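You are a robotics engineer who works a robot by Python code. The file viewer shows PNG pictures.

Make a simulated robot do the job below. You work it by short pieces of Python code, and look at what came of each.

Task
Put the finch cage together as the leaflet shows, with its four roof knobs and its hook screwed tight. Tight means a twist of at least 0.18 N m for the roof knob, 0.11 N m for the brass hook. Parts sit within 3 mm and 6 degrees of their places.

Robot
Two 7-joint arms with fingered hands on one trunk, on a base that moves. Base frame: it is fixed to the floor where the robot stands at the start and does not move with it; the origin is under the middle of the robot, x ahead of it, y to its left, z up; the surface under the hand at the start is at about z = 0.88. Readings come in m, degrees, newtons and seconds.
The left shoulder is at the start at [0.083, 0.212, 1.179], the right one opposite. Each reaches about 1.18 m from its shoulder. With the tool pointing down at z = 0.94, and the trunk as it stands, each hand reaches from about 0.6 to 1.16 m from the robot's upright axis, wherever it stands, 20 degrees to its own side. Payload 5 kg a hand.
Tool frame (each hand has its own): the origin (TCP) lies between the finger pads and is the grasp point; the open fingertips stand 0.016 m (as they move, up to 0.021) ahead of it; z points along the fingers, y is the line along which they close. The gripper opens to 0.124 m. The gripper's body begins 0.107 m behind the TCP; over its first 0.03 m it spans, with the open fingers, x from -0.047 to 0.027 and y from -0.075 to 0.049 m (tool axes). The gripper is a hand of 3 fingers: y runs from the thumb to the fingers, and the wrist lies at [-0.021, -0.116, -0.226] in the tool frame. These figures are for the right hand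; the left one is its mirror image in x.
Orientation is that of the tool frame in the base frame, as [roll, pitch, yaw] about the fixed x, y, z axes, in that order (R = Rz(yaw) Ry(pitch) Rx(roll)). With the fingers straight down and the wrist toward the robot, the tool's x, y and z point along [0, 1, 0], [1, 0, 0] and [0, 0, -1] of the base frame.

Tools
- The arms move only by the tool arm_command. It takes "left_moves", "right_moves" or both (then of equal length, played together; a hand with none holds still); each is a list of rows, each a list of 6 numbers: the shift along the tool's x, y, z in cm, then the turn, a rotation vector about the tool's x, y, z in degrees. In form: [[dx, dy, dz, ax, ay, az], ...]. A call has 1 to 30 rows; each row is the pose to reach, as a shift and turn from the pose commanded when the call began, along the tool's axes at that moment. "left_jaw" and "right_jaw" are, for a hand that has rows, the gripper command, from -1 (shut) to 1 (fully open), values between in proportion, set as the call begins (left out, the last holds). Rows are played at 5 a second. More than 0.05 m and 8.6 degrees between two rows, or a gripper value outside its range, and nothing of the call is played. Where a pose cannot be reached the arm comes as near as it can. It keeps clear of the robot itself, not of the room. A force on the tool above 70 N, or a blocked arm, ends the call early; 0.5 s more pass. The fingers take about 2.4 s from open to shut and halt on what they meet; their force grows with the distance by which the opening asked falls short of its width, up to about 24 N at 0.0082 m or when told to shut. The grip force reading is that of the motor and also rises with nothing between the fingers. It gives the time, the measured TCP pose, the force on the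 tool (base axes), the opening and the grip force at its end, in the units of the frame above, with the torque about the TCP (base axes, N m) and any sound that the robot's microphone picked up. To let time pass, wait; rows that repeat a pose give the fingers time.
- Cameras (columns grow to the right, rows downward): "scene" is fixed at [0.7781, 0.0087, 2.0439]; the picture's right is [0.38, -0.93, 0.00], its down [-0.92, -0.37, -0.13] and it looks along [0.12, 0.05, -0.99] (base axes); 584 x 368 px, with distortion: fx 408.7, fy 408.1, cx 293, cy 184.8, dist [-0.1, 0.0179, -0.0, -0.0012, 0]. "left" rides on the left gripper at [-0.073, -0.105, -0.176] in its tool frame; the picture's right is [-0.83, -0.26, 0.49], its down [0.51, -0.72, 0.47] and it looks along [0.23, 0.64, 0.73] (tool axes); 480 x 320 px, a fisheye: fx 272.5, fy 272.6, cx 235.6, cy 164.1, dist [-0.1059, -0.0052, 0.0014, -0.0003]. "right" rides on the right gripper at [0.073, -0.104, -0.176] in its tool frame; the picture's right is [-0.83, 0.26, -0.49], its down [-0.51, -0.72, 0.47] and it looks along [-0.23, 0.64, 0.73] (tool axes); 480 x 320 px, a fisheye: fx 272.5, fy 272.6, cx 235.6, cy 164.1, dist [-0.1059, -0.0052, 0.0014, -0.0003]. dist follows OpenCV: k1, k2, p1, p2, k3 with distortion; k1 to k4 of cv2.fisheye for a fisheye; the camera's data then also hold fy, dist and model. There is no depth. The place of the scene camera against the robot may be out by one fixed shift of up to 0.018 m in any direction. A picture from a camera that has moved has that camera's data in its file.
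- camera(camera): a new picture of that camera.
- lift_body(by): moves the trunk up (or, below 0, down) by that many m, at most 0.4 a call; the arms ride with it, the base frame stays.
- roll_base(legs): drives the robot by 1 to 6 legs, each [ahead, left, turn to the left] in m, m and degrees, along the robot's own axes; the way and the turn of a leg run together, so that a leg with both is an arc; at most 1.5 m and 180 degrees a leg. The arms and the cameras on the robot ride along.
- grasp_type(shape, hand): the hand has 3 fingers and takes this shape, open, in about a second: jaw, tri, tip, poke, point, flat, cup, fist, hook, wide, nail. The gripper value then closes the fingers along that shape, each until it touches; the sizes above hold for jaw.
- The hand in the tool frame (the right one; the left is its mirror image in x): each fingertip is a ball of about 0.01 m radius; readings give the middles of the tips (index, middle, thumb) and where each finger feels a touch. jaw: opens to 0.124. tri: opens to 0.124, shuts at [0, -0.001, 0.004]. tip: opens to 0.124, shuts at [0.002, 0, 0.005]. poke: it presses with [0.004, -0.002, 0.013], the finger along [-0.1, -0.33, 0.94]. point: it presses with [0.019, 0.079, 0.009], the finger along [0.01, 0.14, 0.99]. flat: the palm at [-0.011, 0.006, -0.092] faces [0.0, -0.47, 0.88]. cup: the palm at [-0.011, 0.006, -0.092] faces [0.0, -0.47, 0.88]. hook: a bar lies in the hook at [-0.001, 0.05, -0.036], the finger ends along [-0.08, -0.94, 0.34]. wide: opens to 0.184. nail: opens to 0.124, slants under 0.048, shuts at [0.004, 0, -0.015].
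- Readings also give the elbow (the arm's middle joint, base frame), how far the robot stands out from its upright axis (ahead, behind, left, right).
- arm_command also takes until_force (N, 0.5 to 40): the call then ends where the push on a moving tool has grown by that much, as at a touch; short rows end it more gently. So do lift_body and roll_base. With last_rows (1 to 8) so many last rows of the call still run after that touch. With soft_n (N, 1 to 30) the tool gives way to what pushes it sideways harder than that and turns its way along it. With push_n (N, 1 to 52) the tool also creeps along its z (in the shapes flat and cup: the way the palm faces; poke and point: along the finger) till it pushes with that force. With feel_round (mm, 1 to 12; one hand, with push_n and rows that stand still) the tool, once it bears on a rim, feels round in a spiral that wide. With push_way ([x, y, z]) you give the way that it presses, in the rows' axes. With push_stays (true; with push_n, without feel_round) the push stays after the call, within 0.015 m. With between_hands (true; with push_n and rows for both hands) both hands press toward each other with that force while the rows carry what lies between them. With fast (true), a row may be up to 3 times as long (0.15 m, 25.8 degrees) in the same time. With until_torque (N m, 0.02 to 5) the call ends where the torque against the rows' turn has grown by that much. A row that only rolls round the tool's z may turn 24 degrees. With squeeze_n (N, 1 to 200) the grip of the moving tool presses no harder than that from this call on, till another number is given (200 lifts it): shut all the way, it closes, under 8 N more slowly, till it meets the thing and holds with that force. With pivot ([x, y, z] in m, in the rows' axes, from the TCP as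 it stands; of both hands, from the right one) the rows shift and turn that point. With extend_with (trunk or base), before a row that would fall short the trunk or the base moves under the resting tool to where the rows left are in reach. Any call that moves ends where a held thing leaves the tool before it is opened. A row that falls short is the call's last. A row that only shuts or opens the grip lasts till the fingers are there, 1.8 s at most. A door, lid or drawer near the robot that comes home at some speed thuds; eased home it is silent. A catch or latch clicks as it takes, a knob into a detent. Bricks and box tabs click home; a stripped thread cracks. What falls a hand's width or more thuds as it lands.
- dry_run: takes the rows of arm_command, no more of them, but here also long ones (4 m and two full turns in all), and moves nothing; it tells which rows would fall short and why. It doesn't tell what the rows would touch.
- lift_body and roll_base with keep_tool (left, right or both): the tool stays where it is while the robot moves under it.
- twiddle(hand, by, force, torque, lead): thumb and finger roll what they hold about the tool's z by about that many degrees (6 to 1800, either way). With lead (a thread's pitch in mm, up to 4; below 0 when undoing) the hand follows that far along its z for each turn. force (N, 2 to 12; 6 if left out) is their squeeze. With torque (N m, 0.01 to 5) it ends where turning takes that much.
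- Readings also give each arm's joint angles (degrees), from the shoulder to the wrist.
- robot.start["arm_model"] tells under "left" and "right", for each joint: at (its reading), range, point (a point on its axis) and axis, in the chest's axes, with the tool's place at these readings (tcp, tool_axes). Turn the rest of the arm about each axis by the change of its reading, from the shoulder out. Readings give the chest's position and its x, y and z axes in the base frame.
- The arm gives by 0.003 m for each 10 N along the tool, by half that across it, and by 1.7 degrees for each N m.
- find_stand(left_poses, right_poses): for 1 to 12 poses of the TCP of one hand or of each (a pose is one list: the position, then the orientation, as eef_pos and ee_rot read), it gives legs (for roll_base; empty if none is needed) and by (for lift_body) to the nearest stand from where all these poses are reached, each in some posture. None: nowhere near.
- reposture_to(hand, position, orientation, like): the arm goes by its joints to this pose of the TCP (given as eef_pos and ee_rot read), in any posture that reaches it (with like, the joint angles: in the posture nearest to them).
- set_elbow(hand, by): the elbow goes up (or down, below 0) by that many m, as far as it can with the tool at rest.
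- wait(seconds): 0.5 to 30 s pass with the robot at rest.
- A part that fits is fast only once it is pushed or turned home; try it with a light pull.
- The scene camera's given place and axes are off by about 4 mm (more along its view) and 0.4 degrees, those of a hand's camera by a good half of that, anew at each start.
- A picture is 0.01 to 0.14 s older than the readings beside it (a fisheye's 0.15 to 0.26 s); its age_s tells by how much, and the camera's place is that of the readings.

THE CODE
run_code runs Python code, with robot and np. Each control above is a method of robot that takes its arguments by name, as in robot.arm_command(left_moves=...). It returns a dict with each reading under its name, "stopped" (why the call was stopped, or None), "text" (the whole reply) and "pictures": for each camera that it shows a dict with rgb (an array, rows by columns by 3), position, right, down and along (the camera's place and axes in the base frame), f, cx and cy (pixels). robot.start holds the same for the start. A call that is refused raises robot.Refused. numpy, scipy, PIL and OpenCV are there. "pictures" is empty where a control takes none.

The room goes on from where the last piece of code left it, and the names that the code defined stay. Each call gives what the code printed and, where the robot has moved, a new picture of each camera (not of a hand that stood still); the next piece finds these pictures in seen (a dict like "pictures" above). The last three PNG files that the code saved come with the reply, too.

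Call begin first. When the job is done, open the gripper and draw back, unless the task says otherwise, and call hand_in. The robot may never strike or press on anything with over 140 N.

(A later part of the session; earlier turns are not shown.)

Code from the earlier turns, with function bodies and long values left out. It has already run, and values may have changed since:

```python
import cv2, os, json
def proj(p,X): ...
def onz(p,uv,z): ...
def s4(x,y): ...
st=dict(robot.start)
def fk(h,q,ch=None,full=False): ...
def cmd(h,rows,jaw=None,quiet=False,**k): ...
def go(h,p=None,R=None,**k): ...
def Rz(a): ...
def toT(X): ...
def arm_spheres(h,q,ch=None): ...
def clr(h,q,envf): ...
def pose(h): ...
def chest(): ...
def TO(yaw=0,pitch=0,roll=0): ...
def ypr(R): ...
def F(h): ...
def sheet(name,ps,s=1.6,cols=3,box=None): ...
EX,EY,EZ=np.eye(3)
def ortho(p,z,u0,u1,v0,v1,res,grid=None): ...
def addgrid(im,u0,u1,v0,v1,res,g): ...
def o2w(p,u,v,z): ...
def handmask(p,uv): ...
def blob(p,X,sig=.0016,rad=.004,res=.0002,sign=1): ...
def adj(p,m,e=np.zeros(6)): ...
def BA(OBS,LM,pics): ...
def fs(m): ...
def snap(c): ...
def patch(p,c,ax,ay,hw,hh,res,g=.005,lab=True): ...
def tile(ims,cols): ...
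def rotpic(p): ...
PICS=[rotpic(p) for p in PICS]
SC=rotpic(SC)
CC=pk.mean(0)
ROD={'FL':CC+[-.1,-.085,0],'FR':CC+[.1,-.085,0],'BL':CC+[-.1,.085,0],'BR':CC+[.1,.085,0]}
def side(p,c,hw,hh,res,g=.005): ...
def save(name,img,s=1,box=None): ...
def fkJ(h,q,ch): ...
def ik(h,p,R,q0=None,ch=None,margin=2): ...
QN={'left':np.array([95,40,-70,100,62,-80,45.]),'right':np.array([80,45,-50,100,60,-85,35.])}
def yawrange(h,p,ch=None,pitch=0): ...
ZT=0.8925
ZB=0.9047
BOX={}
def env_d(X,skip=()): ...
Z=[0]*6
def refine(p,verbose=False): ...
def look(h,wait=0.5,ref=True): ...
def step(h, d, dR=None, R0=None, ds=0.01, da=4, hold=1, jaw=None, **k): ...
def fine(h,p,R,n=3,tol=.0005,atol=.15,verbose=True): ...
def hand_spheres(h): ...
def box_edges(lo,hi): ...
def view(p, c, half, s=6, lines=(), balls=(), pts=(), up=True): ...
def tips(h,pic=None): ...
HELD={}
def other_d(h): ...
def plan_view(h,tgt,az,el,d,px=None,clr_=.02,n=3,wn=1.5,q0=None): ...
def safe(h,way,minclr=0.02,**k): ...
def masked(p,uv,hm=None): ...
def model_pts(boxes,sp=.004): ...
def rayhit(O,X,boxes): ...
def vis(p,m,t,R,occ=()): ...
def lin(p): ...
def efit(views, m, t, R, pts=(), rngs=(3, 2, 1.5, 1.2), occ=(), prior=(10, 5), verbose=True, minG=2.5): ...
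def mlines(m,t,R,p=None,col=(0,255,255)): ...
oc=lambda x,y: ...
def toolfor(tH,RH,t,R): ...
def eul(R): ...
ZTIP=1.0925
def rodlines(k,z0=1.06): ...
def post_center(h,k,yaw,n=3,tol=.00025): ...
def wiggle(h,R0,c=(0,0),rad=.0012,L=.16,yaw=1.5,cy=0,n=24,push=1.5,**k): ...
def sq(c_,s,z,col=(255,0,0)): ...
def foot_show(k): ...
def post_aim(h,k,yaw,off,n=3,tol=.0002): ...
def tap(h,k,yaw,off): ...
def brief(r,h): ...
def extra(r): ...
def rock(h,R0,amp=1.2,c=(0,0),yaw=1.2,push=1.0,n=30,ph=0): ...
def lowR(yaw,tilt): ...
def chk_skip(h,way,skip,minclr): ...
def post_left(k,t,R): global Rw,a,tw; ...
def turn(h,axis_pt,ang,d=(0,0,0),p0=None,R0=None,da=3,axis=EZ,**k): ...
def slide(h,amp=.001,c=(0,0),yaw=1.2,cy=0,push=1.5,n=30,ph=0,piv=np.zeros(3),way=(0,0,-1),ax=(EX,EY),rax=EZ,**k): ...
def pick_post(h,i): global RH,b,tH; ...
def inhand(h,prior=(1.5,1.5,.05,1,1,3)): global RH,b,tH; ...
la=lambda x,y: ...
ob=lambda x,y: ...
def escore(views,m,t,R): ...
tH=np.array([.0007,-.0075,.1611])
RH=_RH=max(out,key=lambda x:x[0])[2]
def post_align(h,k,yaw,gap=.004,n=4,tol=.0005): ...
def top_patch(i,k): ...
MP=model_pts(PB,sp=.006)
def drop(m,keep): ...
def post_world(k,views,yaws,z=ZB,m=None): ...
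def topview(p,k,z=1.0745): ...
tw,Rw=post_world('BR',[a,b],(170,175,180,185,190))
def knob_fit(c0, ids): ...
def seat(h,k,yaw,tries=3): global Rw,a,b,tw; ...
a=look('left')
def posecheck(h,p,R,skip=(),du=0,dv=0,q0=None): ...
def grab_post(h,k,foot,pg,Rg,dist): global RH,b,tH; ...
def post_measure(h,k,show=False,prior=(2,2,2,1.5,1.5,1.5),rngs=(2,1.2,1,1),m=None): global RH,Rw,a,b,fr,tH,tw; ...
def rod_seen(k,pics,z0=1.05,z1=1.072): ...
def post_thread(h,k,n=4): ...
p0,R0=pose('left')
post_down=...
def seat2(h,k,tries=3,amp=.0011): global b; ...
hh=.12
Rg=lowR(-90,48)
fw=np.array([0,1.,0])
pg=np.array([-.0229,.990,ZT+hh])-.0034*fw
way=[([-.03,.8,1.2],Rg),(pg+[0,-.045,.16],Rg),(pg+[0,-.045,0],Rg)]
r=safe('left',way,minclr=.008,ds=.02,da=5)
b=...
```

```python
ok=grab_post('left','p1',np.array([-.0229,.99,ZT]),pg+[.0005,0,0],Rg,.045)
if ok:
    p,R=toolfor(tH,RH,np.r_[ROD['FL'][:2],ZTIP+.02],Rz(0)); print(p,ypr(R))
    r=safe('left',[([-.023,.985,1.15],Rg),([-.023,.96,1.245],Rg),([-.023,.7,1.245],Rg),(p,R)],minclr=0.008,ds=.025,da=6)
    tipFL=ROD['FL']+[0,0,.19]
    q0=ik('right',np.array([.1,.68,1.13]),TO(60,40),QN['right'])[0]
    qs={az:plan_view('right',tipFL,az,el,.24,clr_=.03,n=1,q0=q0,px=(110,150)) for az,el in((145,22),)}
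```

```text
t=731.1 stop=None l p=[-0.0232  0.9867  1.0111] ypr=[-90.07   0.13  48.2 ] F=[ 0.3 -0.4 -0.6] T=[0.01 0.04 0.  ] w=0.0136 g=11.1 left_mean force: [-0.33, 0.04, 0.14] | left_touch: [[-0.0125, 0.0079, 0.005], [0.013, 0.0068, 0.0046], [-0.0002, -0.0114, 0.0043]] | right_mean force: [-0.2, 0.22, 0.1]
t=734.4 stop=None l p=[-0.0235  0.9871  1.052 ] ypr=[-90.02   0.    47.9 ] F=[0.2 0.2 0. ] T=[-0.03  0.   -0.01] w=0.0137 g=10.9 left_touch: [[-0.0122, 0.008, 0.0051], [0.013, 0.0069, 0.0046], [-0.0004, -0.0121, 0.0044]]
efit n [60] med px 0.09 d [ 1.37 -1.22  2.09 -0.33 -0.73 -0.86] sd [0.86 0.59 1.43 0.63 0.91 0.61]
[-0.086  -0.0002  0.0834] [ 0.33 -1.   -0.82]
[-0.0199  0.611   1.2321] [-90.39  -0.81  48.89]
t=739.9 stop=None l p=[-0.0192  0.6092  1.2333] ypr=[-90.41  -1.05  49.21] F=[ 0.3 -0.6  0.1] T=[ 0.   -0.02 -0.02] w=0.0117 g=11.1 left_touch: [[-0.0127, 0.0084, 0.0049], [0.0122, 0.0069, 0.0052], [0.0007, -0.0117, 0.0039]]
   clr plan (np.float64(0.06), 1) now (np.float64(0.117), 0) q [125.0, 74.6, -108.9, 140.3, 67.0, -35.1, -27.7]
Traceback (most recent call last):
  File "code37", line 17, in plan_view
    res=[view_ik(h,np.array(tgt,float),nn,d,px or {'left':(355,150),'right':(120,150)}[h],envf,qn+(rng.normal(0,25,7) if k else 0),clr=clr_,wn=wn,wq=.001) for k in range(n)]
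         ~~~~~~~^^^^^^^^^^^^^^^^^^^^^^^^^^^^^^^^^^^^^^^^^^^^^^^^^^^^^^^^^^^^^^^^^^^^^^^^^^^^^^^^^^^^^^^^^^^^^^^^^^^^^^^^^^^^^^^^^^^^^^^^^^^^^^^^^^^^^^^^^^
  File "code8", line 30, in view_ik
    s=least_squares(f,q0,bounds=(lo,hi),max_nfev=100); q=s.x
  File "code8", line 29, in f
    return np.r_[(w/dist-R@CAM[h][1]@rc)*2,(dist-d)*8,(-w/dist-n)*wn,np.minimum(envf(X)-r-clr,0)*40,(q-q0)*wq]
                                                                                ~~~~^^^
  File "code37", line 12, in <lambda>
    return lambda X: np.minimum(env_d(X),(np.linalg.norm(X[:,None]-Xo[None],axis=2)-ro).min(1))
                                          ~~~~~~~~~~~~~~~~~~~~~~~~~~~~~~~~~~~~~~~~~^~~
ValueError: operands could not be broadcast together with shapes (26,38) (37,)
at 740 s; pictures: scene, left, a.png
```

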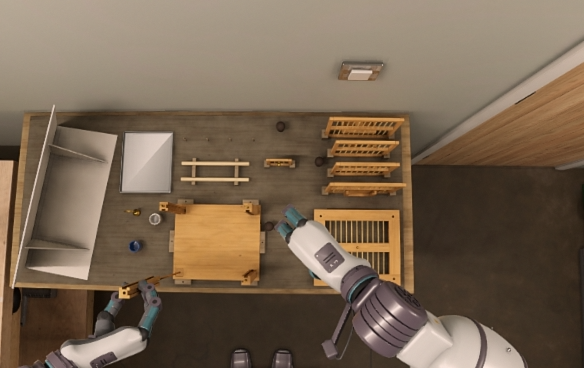

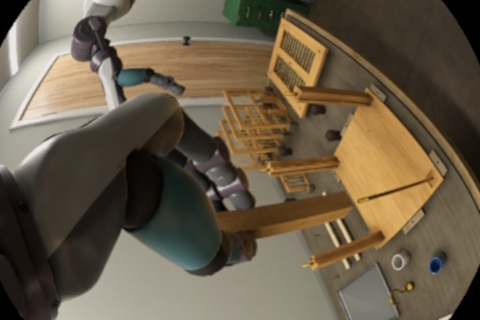

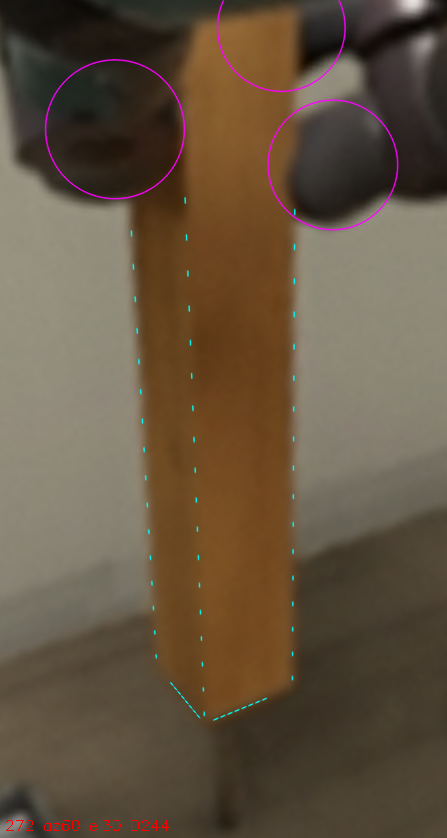

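```python
HELD['left']=(HELD['left'][0],np.full(len(HELD['left'][0]),.015))
qv=plan_view('right',tipFL,145,22,.24,clr_=.03,n=1,q0=q0,px=(110,150))
pv,Rv=fk('right',qv); pv=pv+[.005,0,.008]
r=safe('right',[(pv+[.06,0,.05],Rv),(pv,Rv)],minclr=.015)
MPuse=drop(MP,(MP['P'][:,2]<.095)|(MP['P'][:,2]>.15))
if r is not None:
    post_measure('left','FL',prior=(3,3,3,2,2,2),rngs=(3,2,1.2,1)); post_measure('left','FL',True)
```

```text
right 145 [ 55.  36. -53. 128.  24. -44.  13.] 0.001 {'d': np.float64(0.24), 'obl': 0, 'px': array([110., 150.]), 'clr': np.float64(0.03), 'p': array([0.067 , 0.6824, 1.1549]), 'ypr': array([ 69.,  37., -28.])}
t=742.5 stop=None r p=[0.071  0.6819 1.1613] ypr=[ 69.62  37.2  -28.45] F=[0.4 0.1 0.5] T=[ 0.03 -0.02 -0.01] w=0.0416 g=0.1 left_touch: [[-0.0113, 0.0085, 0.0055], [0.0129, 0.0068, 0.0055], [0.0002, -0.0113, 0.0036]]
   clr plan (np.float64(0.031), 5) now (np.float64(0.031), 5) q [70.2, 43.2, -68.0, 128.8, 17.1, -40.1, 30.8]
tH [-0.0862  0.0012  0.0847] foot-rod [ 1.96  0.43 17.93] z 1.1104 [ 1.43  1.58 -1.21] lm 3 8
tH [-0.0863  0.0012  0.0849] foot-rod [ 1.87  0.5  17.95] z 1.1104 [ 1.44  1.38 -1.09] lm 3 9
at 744 s; pictures: scene, right, a.png
```

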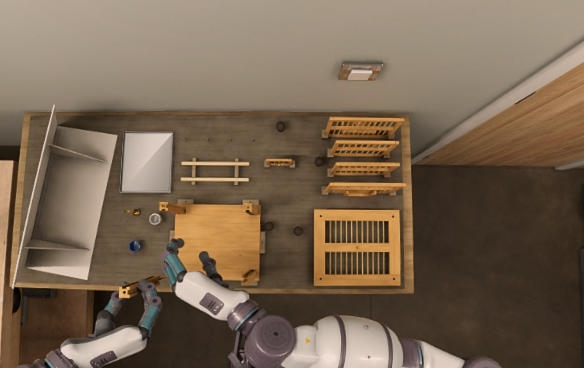

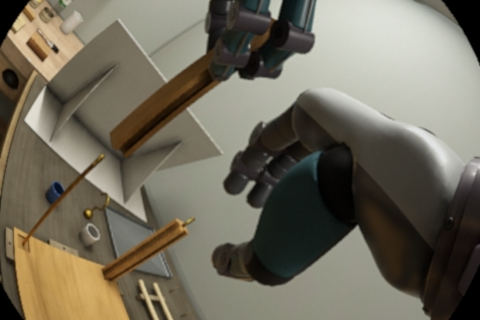

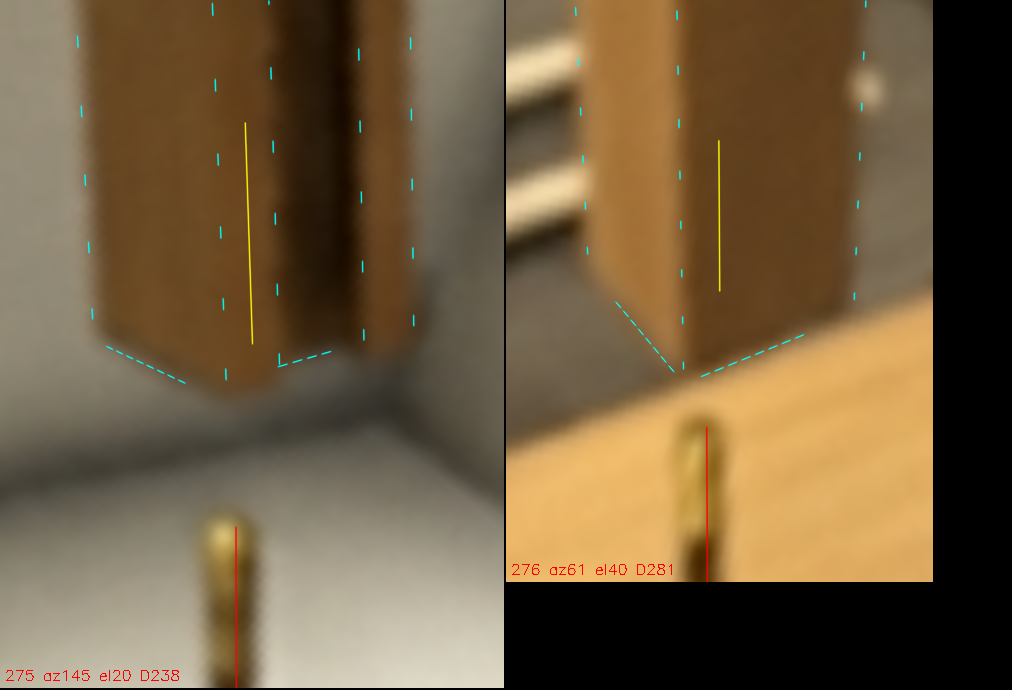

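```python
post_align('left','FL',0,gap=.005,n=2)
ok=post_thread('left','FL'); print(ok)
```

```text
tH [-0.0854 -0.      0.084 ] foot-rod [-0.54  0.47  6.8 ] z 1.0993 [-0.38  0.21  0.46] lm 3 8
tH [-0.0855 -0.0001  0.0838] foot-rod [-0.07 -0.49  5.28] z 1.0978 [-0.32  0.18  0.47] lm 3 6
rod seen [-0.4  -0.09] err [ 0.33 -0.41]
t=749.4 stop=None l p=[-0.0172  0.6134  1.2085] ypr=[-92.01  -2.03  47.54] F=[0.3 0.4 0.3] T=[-0.01  0.03  0.02] w=0.0118 g=10.6 left_touch: [[-0.0119, 0.0089, 0.0053], [0.0135, 0.0078, 0.0053], [0.0007, -0.0126, 0.0039]]
tH [-0.0858  0.0001  0.0846] foot-rod [-0.24  0.24 -5.03] z 1.0875 [-0.22  0.13  0.37] lm 3 8
True
at 750 s; pictures: scene, left, a.png
```

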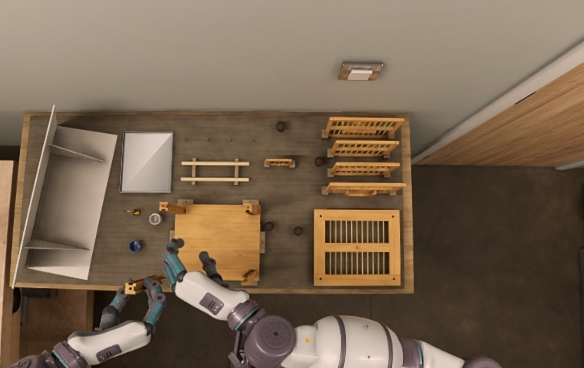

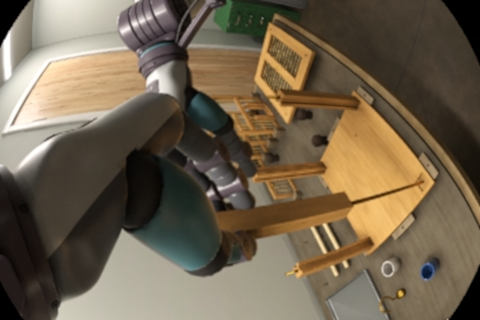

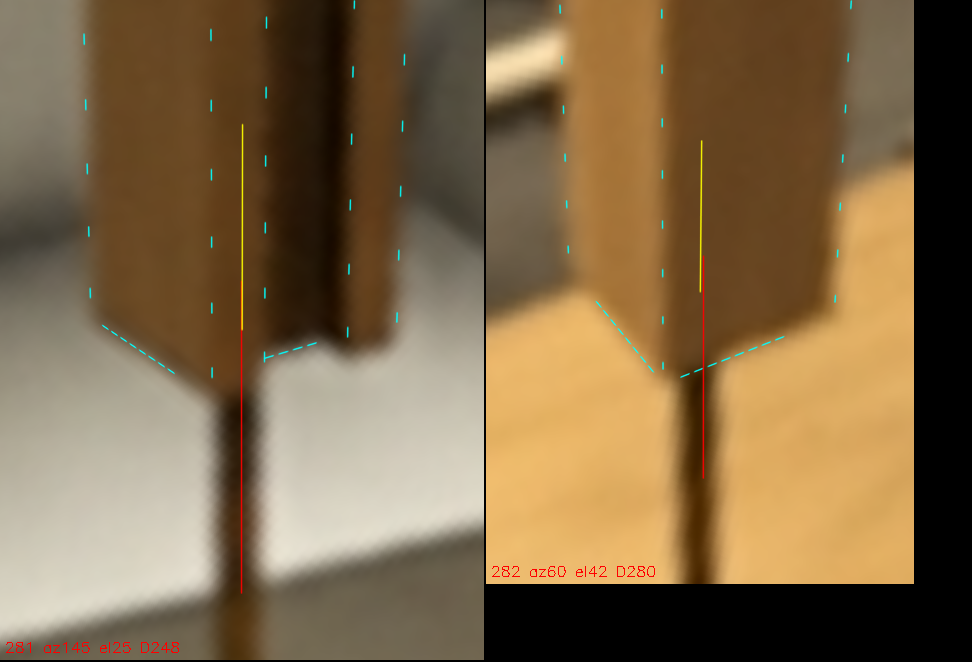

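```python
safe('right',[([.12,.66,1.17],TO(66,15,-15))],minclr=.015,quiet=True)
if post_down('left','FL'):
    zr=b['p'][2]-(tw[2]-ZB); e=np.clip((ROD['FL']-tw)[:2],-.0012,.0012); step('left',np.r_[e*.9,0],quiet=True)
    r=step('left',[0,0,-.009],ds=.0007,until_force=2,quiet=True); b=look('left'); print('touch',(b['p'][2]-zr)*1000)
    cmd('left',[Z]*6,-.35,quiet=True); HELD.pop('left')
    if b['p'][2]>zr-.003:
        Rg=lowR(-90,48); pg=np.r_[ROD['FL'][:2],ZB+.05]-[0,.0034,0]
        go('left',pg,Rg,ds=.005,until_force=2.5,quiet=True); b=fine('left',pg,Rg,n=1)
        print(seat('left','FL',0))
    save('a.png',view(b,ROD['FL'],.03,10))
```

```text
tH [-0.0856 -0.0002  0.0842] foot-rod [ -0.53   0.17 -65.13] z 1.0274 [-0.35 -0.01  0.52] lm 5 7
  clr (np.float64(0.152), 1) [0.7 0.3 0.1]
tH [-0.0853 -0.0005  0.0841] foot-rod [  -0.91   -0.32 -124.98] z 0.9675 [-0.58  0.07  0.5 ] lm 5 7
  clr (np.float64(0.129), 2) [-1.7  0.4  0.1]
tH [-0.0855  0.0006  0.084 ] foot-rod [   0.24    0.52 -185.29] z 0.9072 [-0.34  0.02 -0.  ] lm 5 4
  clr (np.float64(0.078), 2) [-0.4  0.  -0.2]
t=766.9 stop=TOUCH row 12  l p=[-0.0185  0.6138  1.0218] ypr=[-92.05  -1.89  47.63] F=[0.7 0.7 0.9] T=[-0.01 -0.08  0.01] w=0.0138 g=10.6 left_touch: [[-0.013, 0.0079, 0.006], [0.0127, 0.007, 0.0054], [0.0002, -0.0114, 0.0035]]
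touch -3.729244068020776
at 770 s; pictures: scene, right, left, a.png
```

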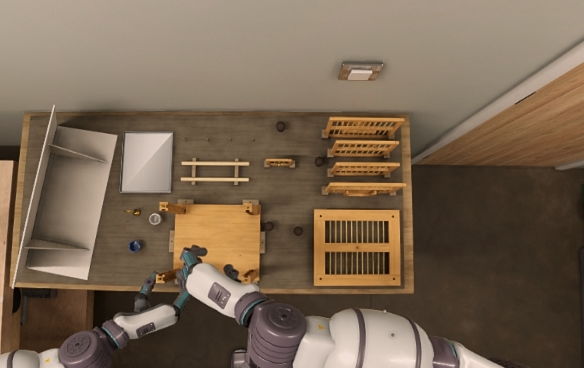

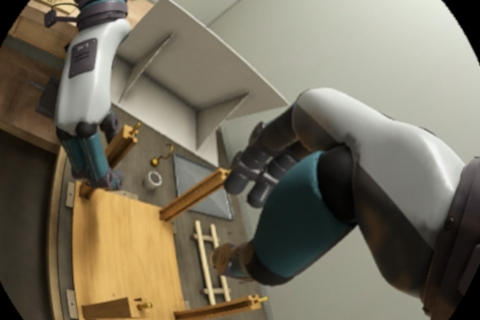

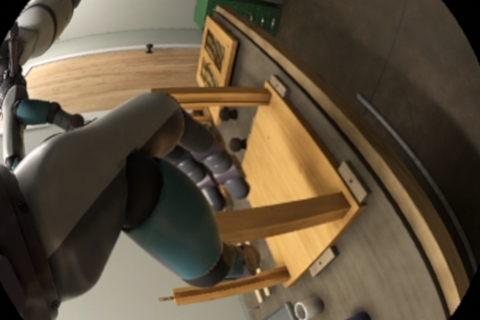

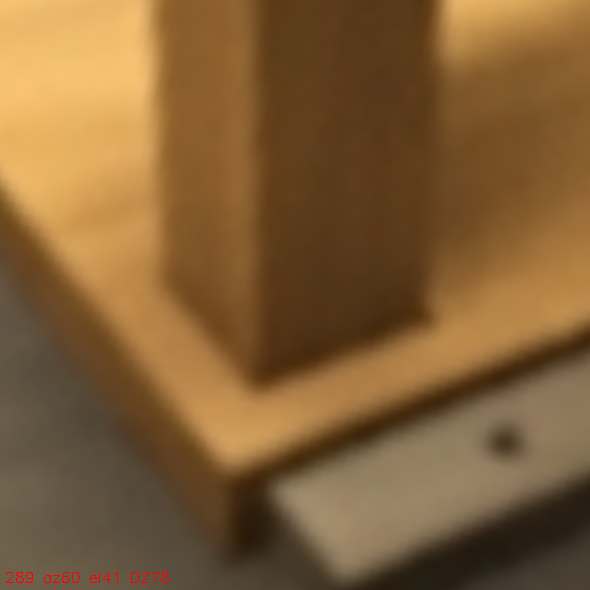

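```python
BOX['rodFL']=(ROD['FL']+[-.01,-.01,0],ROD['FL']+[.01,.01,.188])
step('left',[0,-.04,.0],ds=.01,quiet=True,until_force=3)
safe('right',[([.3,.72,1.22],TO(50,30))],minclr=.015,quiet=True)
safe('left',[([-.03,.56,1.12],lowR(-85,40)),([-.04,.64,1.2],TO(-40,35)),([-.02,.70,1.17],TO(-30,42))],minclr=.01,quiet=True)
a=look('left'); b=look('right',0)
safe('right',[([.27,.70,1.17],TO(45,42))],minclr=.015,quiet=True); b2=look('right')
ims=[]
for k in ROD:
    for p_ in(a,b2): ims.append(view(p_,ROD[k]+[0,0,.172],.022,9*np.linalg.norm(ROD[k]+[0,0,.17]-p_['position'])/.3,sq(ROD[k],.02,1.0707,(0,255,255))+rodlines(k,1.0707)))
save('a.png',tile(ims,4))
```

```text
DRY ['left hand would fall short: row 1 (row 1: joint 4 at its end (1 is at the shoulder); short by 0.025 m and 3.0 degrees; another posture of the arm reaches the last pose; with extend_with the robot looks for a place from which the rows are in reach)', 'left fingertips at the last pose, as now bent (base frame): [[0.667, 0.256, 1.185], [0.672, 0.281, 1.186], [0.624, 0.275, 1.146]]']
at 776 s; pictures: scene, right, left, a.png
```

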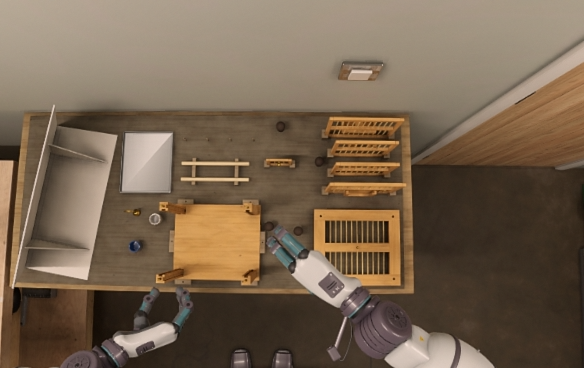

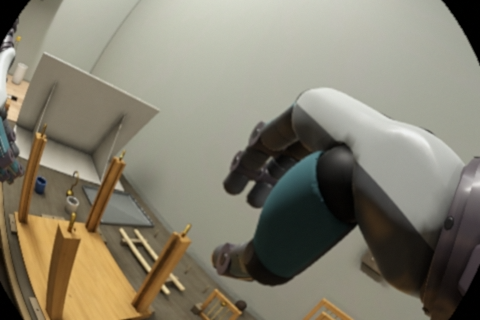

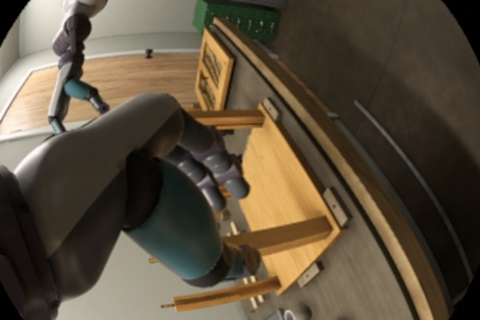

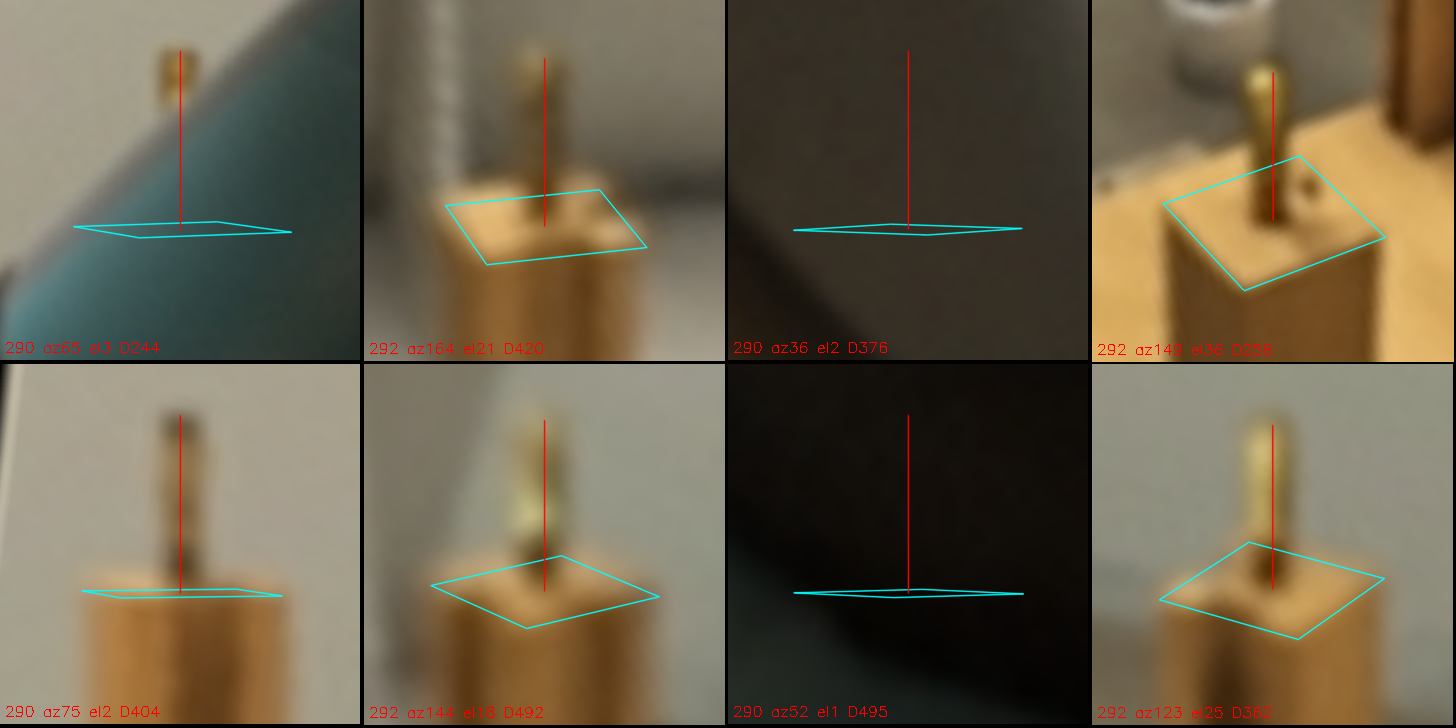

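```python
safe('right',[([.35,.72,1.22],TO(30,15))],minclr=.015,quiet=True)
r=safe('left',[([-.10,.575,1.03],lowR(-90,46)),([-.11,.66,1.12],lowR(-60,25)),([-.12,.76,1.15],TO(-10,5))],minclr=.008,quiet=True)
TV=[]
for p,R in[([-.14,.86,1.08],TO(0,0)),([-.13,.93,1.04],TO(20,0)),([-.13,.95,1.1],TO(-30,-15))]:
    if safe('left',[(p,R)],minclr=.015,quiet=True) is not None: TV.append(look('left'))
save('a.png',tile([patch(p_,[-.13,.924,.9],EX,EY,.085,.1,.00027,.01) for p_ in TV],3))
```

```text
at 788 s; pictures: scene, right, left, a.png
```

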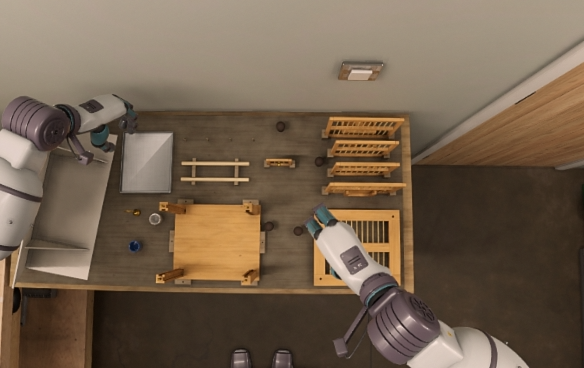

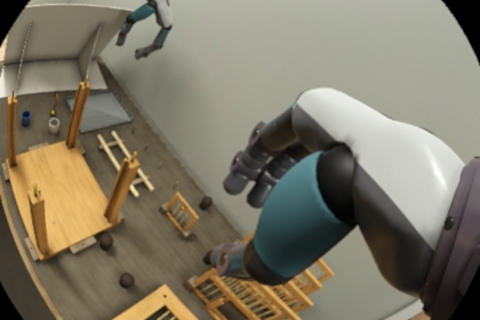

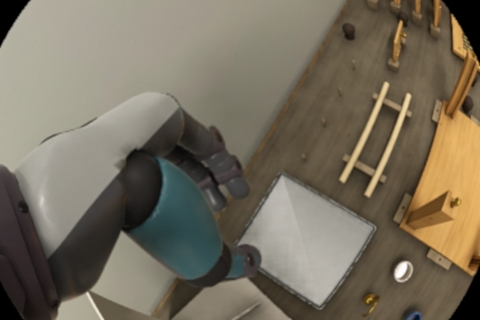

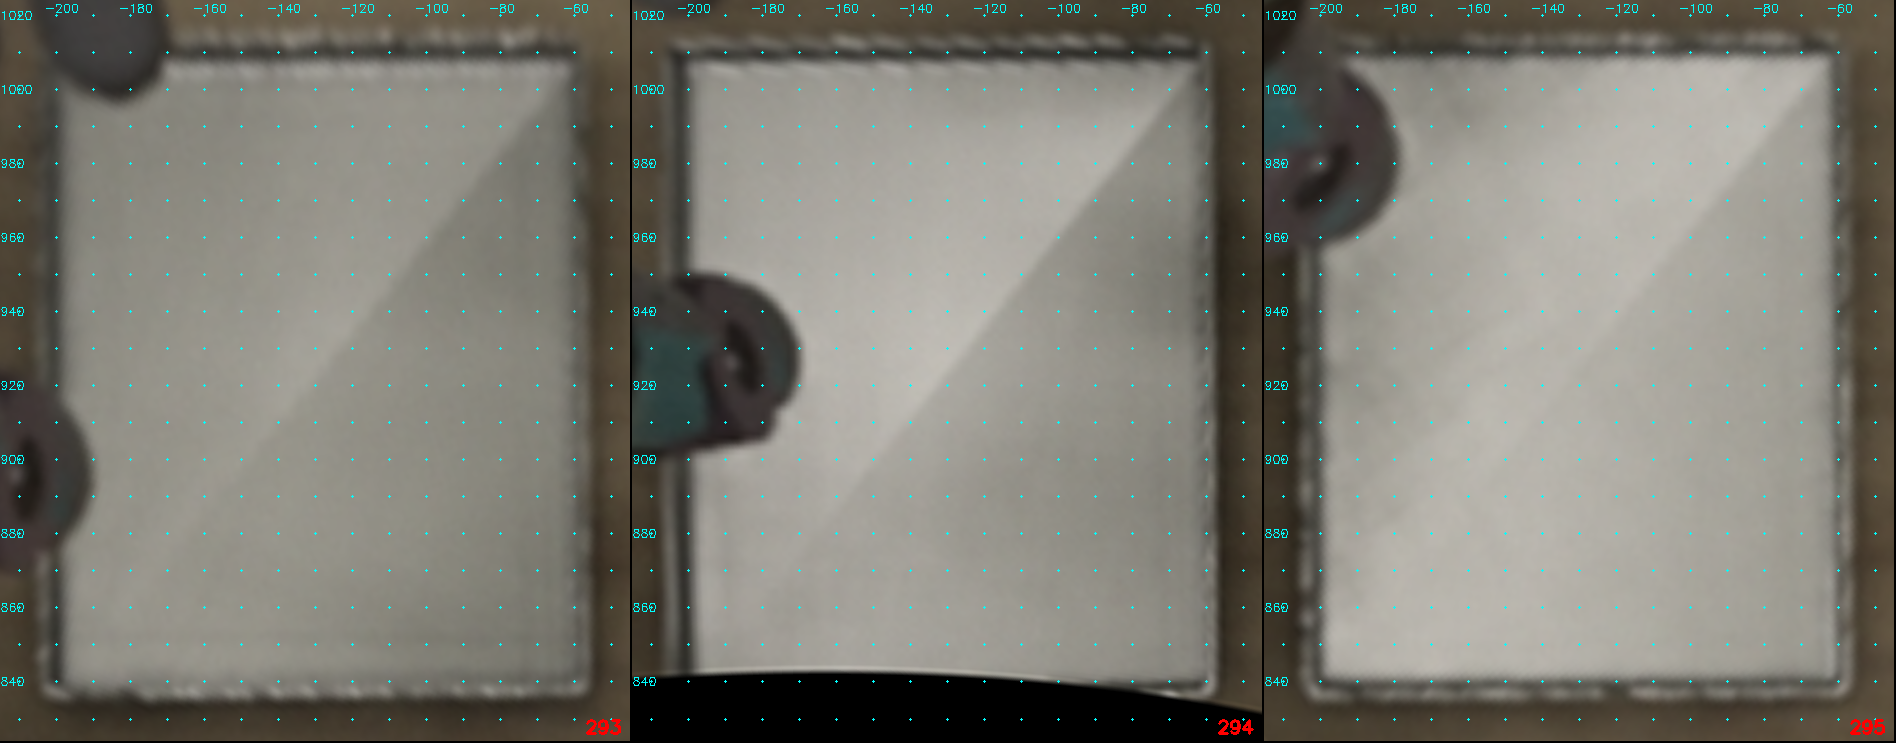

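```python
TC=np.array([-.1305,.925,ZT])
def traylines(c,R=np.eye(3),hx=.072,hy=.087,h=.009):
    L=[]
    for z,col in((0,(255,0,0)),(h,(0,255,255))):
        q=[c+R@np.array([x*hx,y*hy,z]) for x,y in((-1,-1),(1,-1),(1,1),(-1,1))]; L+=[(q[i],q[(i+1)%4],col) for i in range(4)]
    return L
ims=[]
for i,cx_,cy_ in[(270,1,-1),(270,1,1),(269,1,-1),(268,1,-1),(240,1,1),(294,-1,1),(251,1,-1),(293,1,-1)]:
    p_=PICS[i]; c_=TC+[cx_*.07,cy_*.085,.005]; ims.append(view(p_,c_,.02,10*np.linalg.norm(c_-p_['position'])/.25,traylines(TC)))
save('a.png',tile(ims,4))
```

```text
at 788 s; pictures: a.png
```

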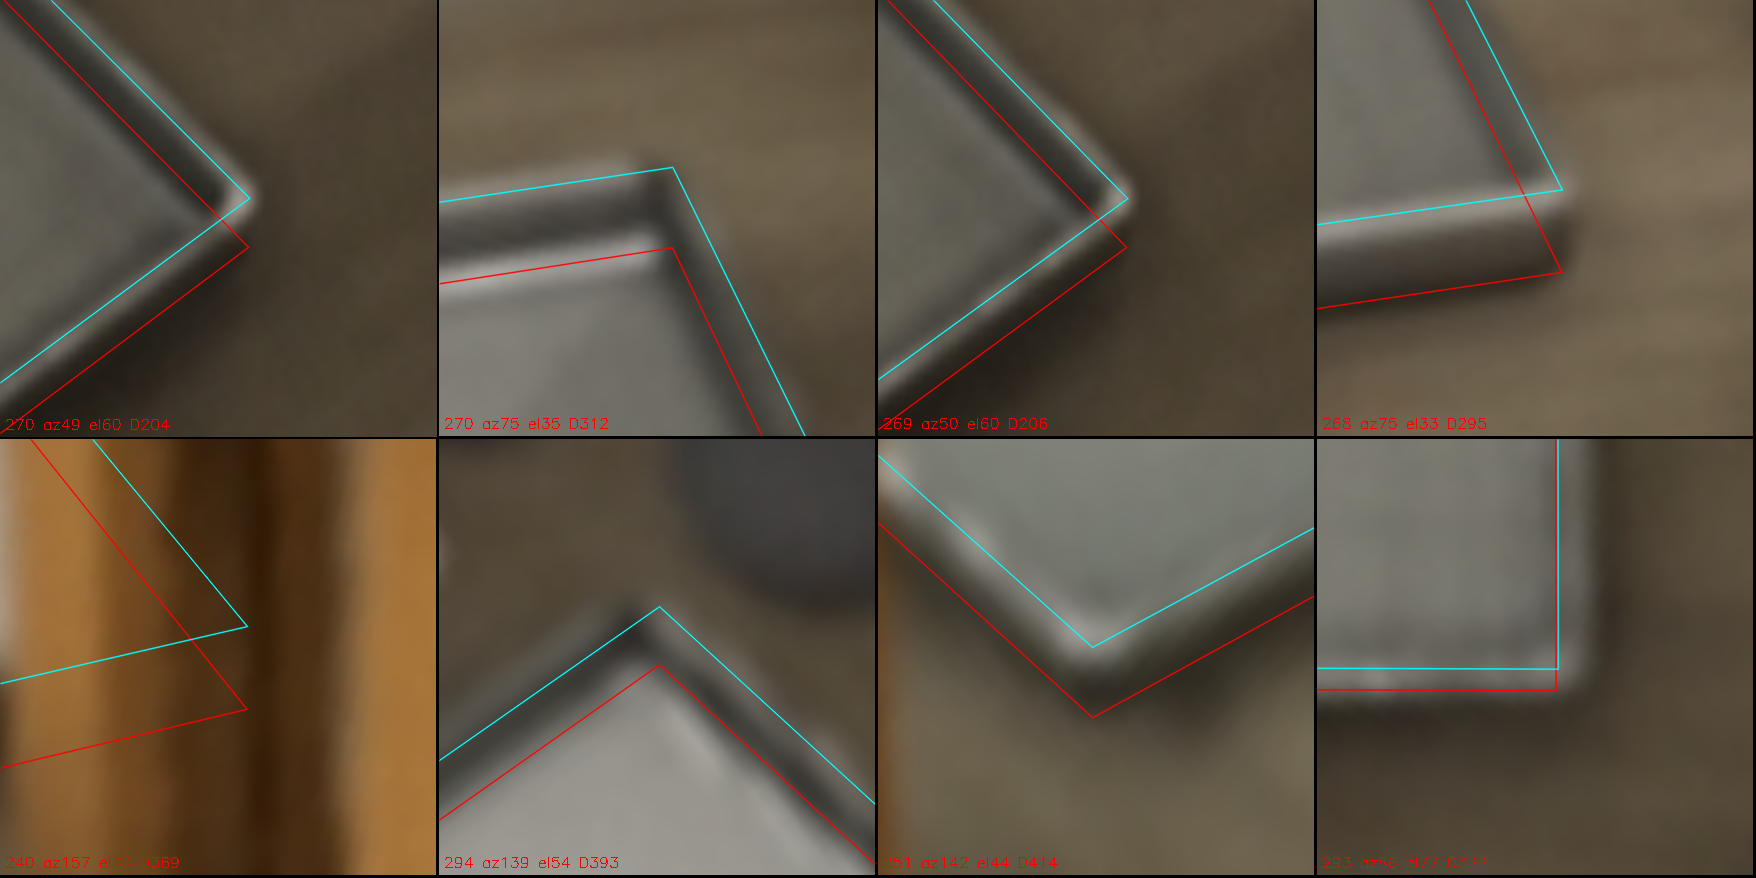

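```python
safe('left',[([-.12,.85,1.2],TO(0,0))],minclr=.015,quiet=True)
def posecheck2(h,p,R,skip=(),du=0,dv=0,dz=0):
    c_=chest(); ch=(c_[0]+[du,dv,dz],c_[1]); out=[]
    for q0 in(QN[h],QN[h]+[35,0,-45,0,20,0,0]):
        q,ep,er=ik(h,np.array(p),R,q0,ch); X_,r_=arm_spheres(h,q,ch); d=(env_d(X_,skip=skip)-r_); d[:3]=1; out.append(f'{q.round()} e{ep:.0f} clr {d.min():.3f}@{d.argmin()}')
    print(h,np.round(p,3),ypr(R).round(),du,dv,*out)
for du,dv in((0,0),(.05,.03),(-.08,.05),(-.15,.05)):
    for h in('left','right'):
        posecheck2(h,[-.131,.925,.905],TO(90),(),du,dv); posecheck2(h,[CC[0],CC[1],.917],TO(0),(),du,dv)
print(onz(SC,s4(422,288),.897),onz(SC,s4(470,183),.896),onz(SC,s4(352,757),.896))
```

```text
left [-0.131  0.925  0.905] [90.  0.  0.] 0 0 [  80.   21.  -74.   54.   36. -102.  118.] e0 clr 0.002@14 [  99.   20. -119.   54.   75.  -86.  129.] e0 clr 0.019@13
left [0.078 0.702 0.917] [-0.  0.  0.] 0 0 [ 73.  41. -83. 114.  29. -77.  77.] e0 clr -0.011@11 [ 104.   36. -120.  114.   37.  -63.  100.] e0 clr -0.011@11
right [-0.131  0.925  0.905] [90.  0.  0.] 0 0 [ 85. -21. -59.   5.  88. -63. -77.] e48 clr -0.022@11 [ 85. -19. -78.   7. 108. -60. -76.] e40 clr -0.021@11
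right [0.078 0.702 0.917] [-0.  0.  0.] 0 0 [ 63.  23. -72. 107.  21. -89.  72.] e0 clr -0.011@11 [  91.   24. -104.  107.   36.  -76.   96.] e0 clr -0.011@11
left [-0.131  0.925  0.905] [90.  0.  0.] 0.05 0.03 [  78.   29.  -73.   63.   37. -103.  119.] e0 clr 0.003@14 [ 100.   27. -120.   63.   73.  -86.  132.] e0 clr 0.022@13
left [0.078 0.702 0.917] [-0.  0.  0.] 0.05 0.03 [ 71.  48. -82. 120.  29. -76.  77.] e0 clr -0.011@11 [ 104.   43. -122.  120.   33.  -63.   99.] e0 clr -0.011@11
right [-0.131  0.925  0.905] [90.  0.  0.] 0.05 0.03 [ 85. -21. -61.   4.  88. -61. -74.] e61 clr -0.011@4 [ 85. -21. -78.   6. 106. -60. -73.] e44 clr 0.006@4
right [0.078 0.702 0.917] [-0.  0.  0.] 0.05 0.03 [ 64.  18. -74. 107.  19. -93.  75.] e0 clr -0.011@13 [  91.   18. -105.  107.   37.  -80.  100.] e0 clr -0.011@11
left [-0.131  0.925  0.905] [90.  0.  0.] -0.08 0.05 [  77.   21.  -73.   65.   37. -110.  127.] e0 clr -0.016@19 [ 100.   19. -118.   65.   76.  -91.  140.] e0 clr 0.027@13
left [0.078 0.702 0.917] [-0.  0.  0.] -0.08 0.05 [ 74.  33. -86. 117.  26. -86.  84.] e0 clr -0.011@11 [ 103.   27. -120.  117.   37.  -71.  109.] e0 clr -0.011@11
right [-0.131  0.925  0.905] [90.  0.  0.] -0.08 0.05 [ 78.  -3. -63.  37.  85. -66. -62.] e0 clr 0.014@18 [ 84.  -2. -83.  37. 106. -59. -63.] e0 clr 0.025@11
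right [0.078 0.702 0.917] [-0.  0.  0.] -0.08 0.05 [ 59.  33. -70. 118.  20. -90.  72.] e0 clr -0.011@11 [  90.   35. -105.  118.   32.  -77.   97.] e0 clr -0.011@11
left [-0.131  0.925  0.905] [90.  0.  0.] -0.15 0.05 [  77.   14.  -73.   61.   37. -112.  129.] e0 clr -0.038@19 [  99.   12. -118.   61.   77.  -93.  142.] e0 clr 0.028@13
left [0.078 0.702 0.917] [-0.  0.  0.] -0.15 0.05 [ 75.  25. -88. 113.  27. -89.  87.] e0 clr -0.021@18 [ 103.   19. -119.  113.   40.  -73.  112.] e0 clr -0.011@11
right [-0.131  0.925  0.905] [90.  0.  0.] -0.15 0.05 [ 76.   5. -62.  46.  86. -68. -61.] e0 clr -0.000@18 [ 84.   7. -84.  46. 107. -59. -62.] e0 clr 0.025@11
right [0.078 0.702 0.917] [-0.  0.  0.] -0.15 0.05 [ 56.  42. -66. 121.  23. -85.  69.] e0 clr -0.011@11 [  90.   43. -105.  121.   31.  -73.   93.] e0 clr -0.011@11
[-0.2527  0.9239  0.897 ] [-0.2231  1.0016  0.896 ] [-0.2839  0.5912  0.896 ]
at 790 s; pictures: scene, left
```

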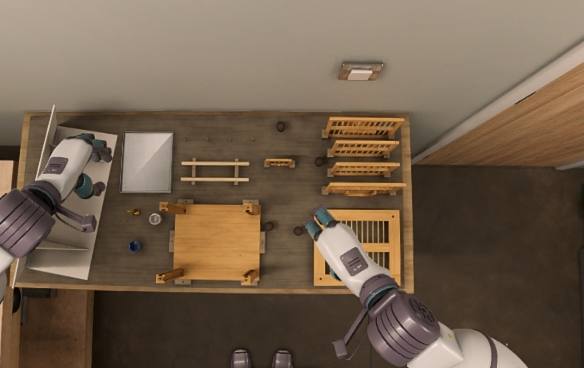

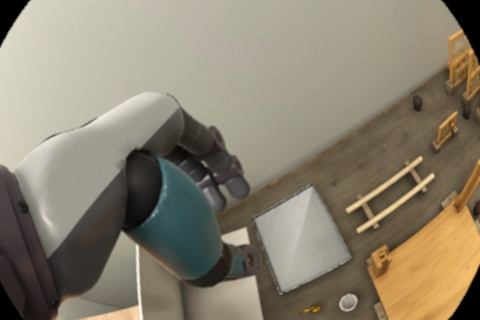

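```python
safe('right',[([.33,.9,1.17],TO(30,15))],minclr=.015,quiet=True)
s=look('scene'); b=look('right',0); a=look('left',0)
im=cv2.resize(s['rgb'],None,fx=3,fy=3,interpolation=cv2.INTER_CUBIC).copy()
for h in('left','right'):
    X_,r_=arm_spheres(h,st[h+'_joint angles'])
    for x,r0 in zip(X_,r_):
        uv=proj(s,x); rr=np.linalg.norm(proj(s,x+[r0,0,0])-uv); cv2.circle(im,tuple(int(v) for v in (uv+.5)*3),int(rr*3),(0,255,255),1,cv2.LINE_AA)
save('a.png',im[250:])
```

```text
at 792 s; pictures: scene, right, a.png
```

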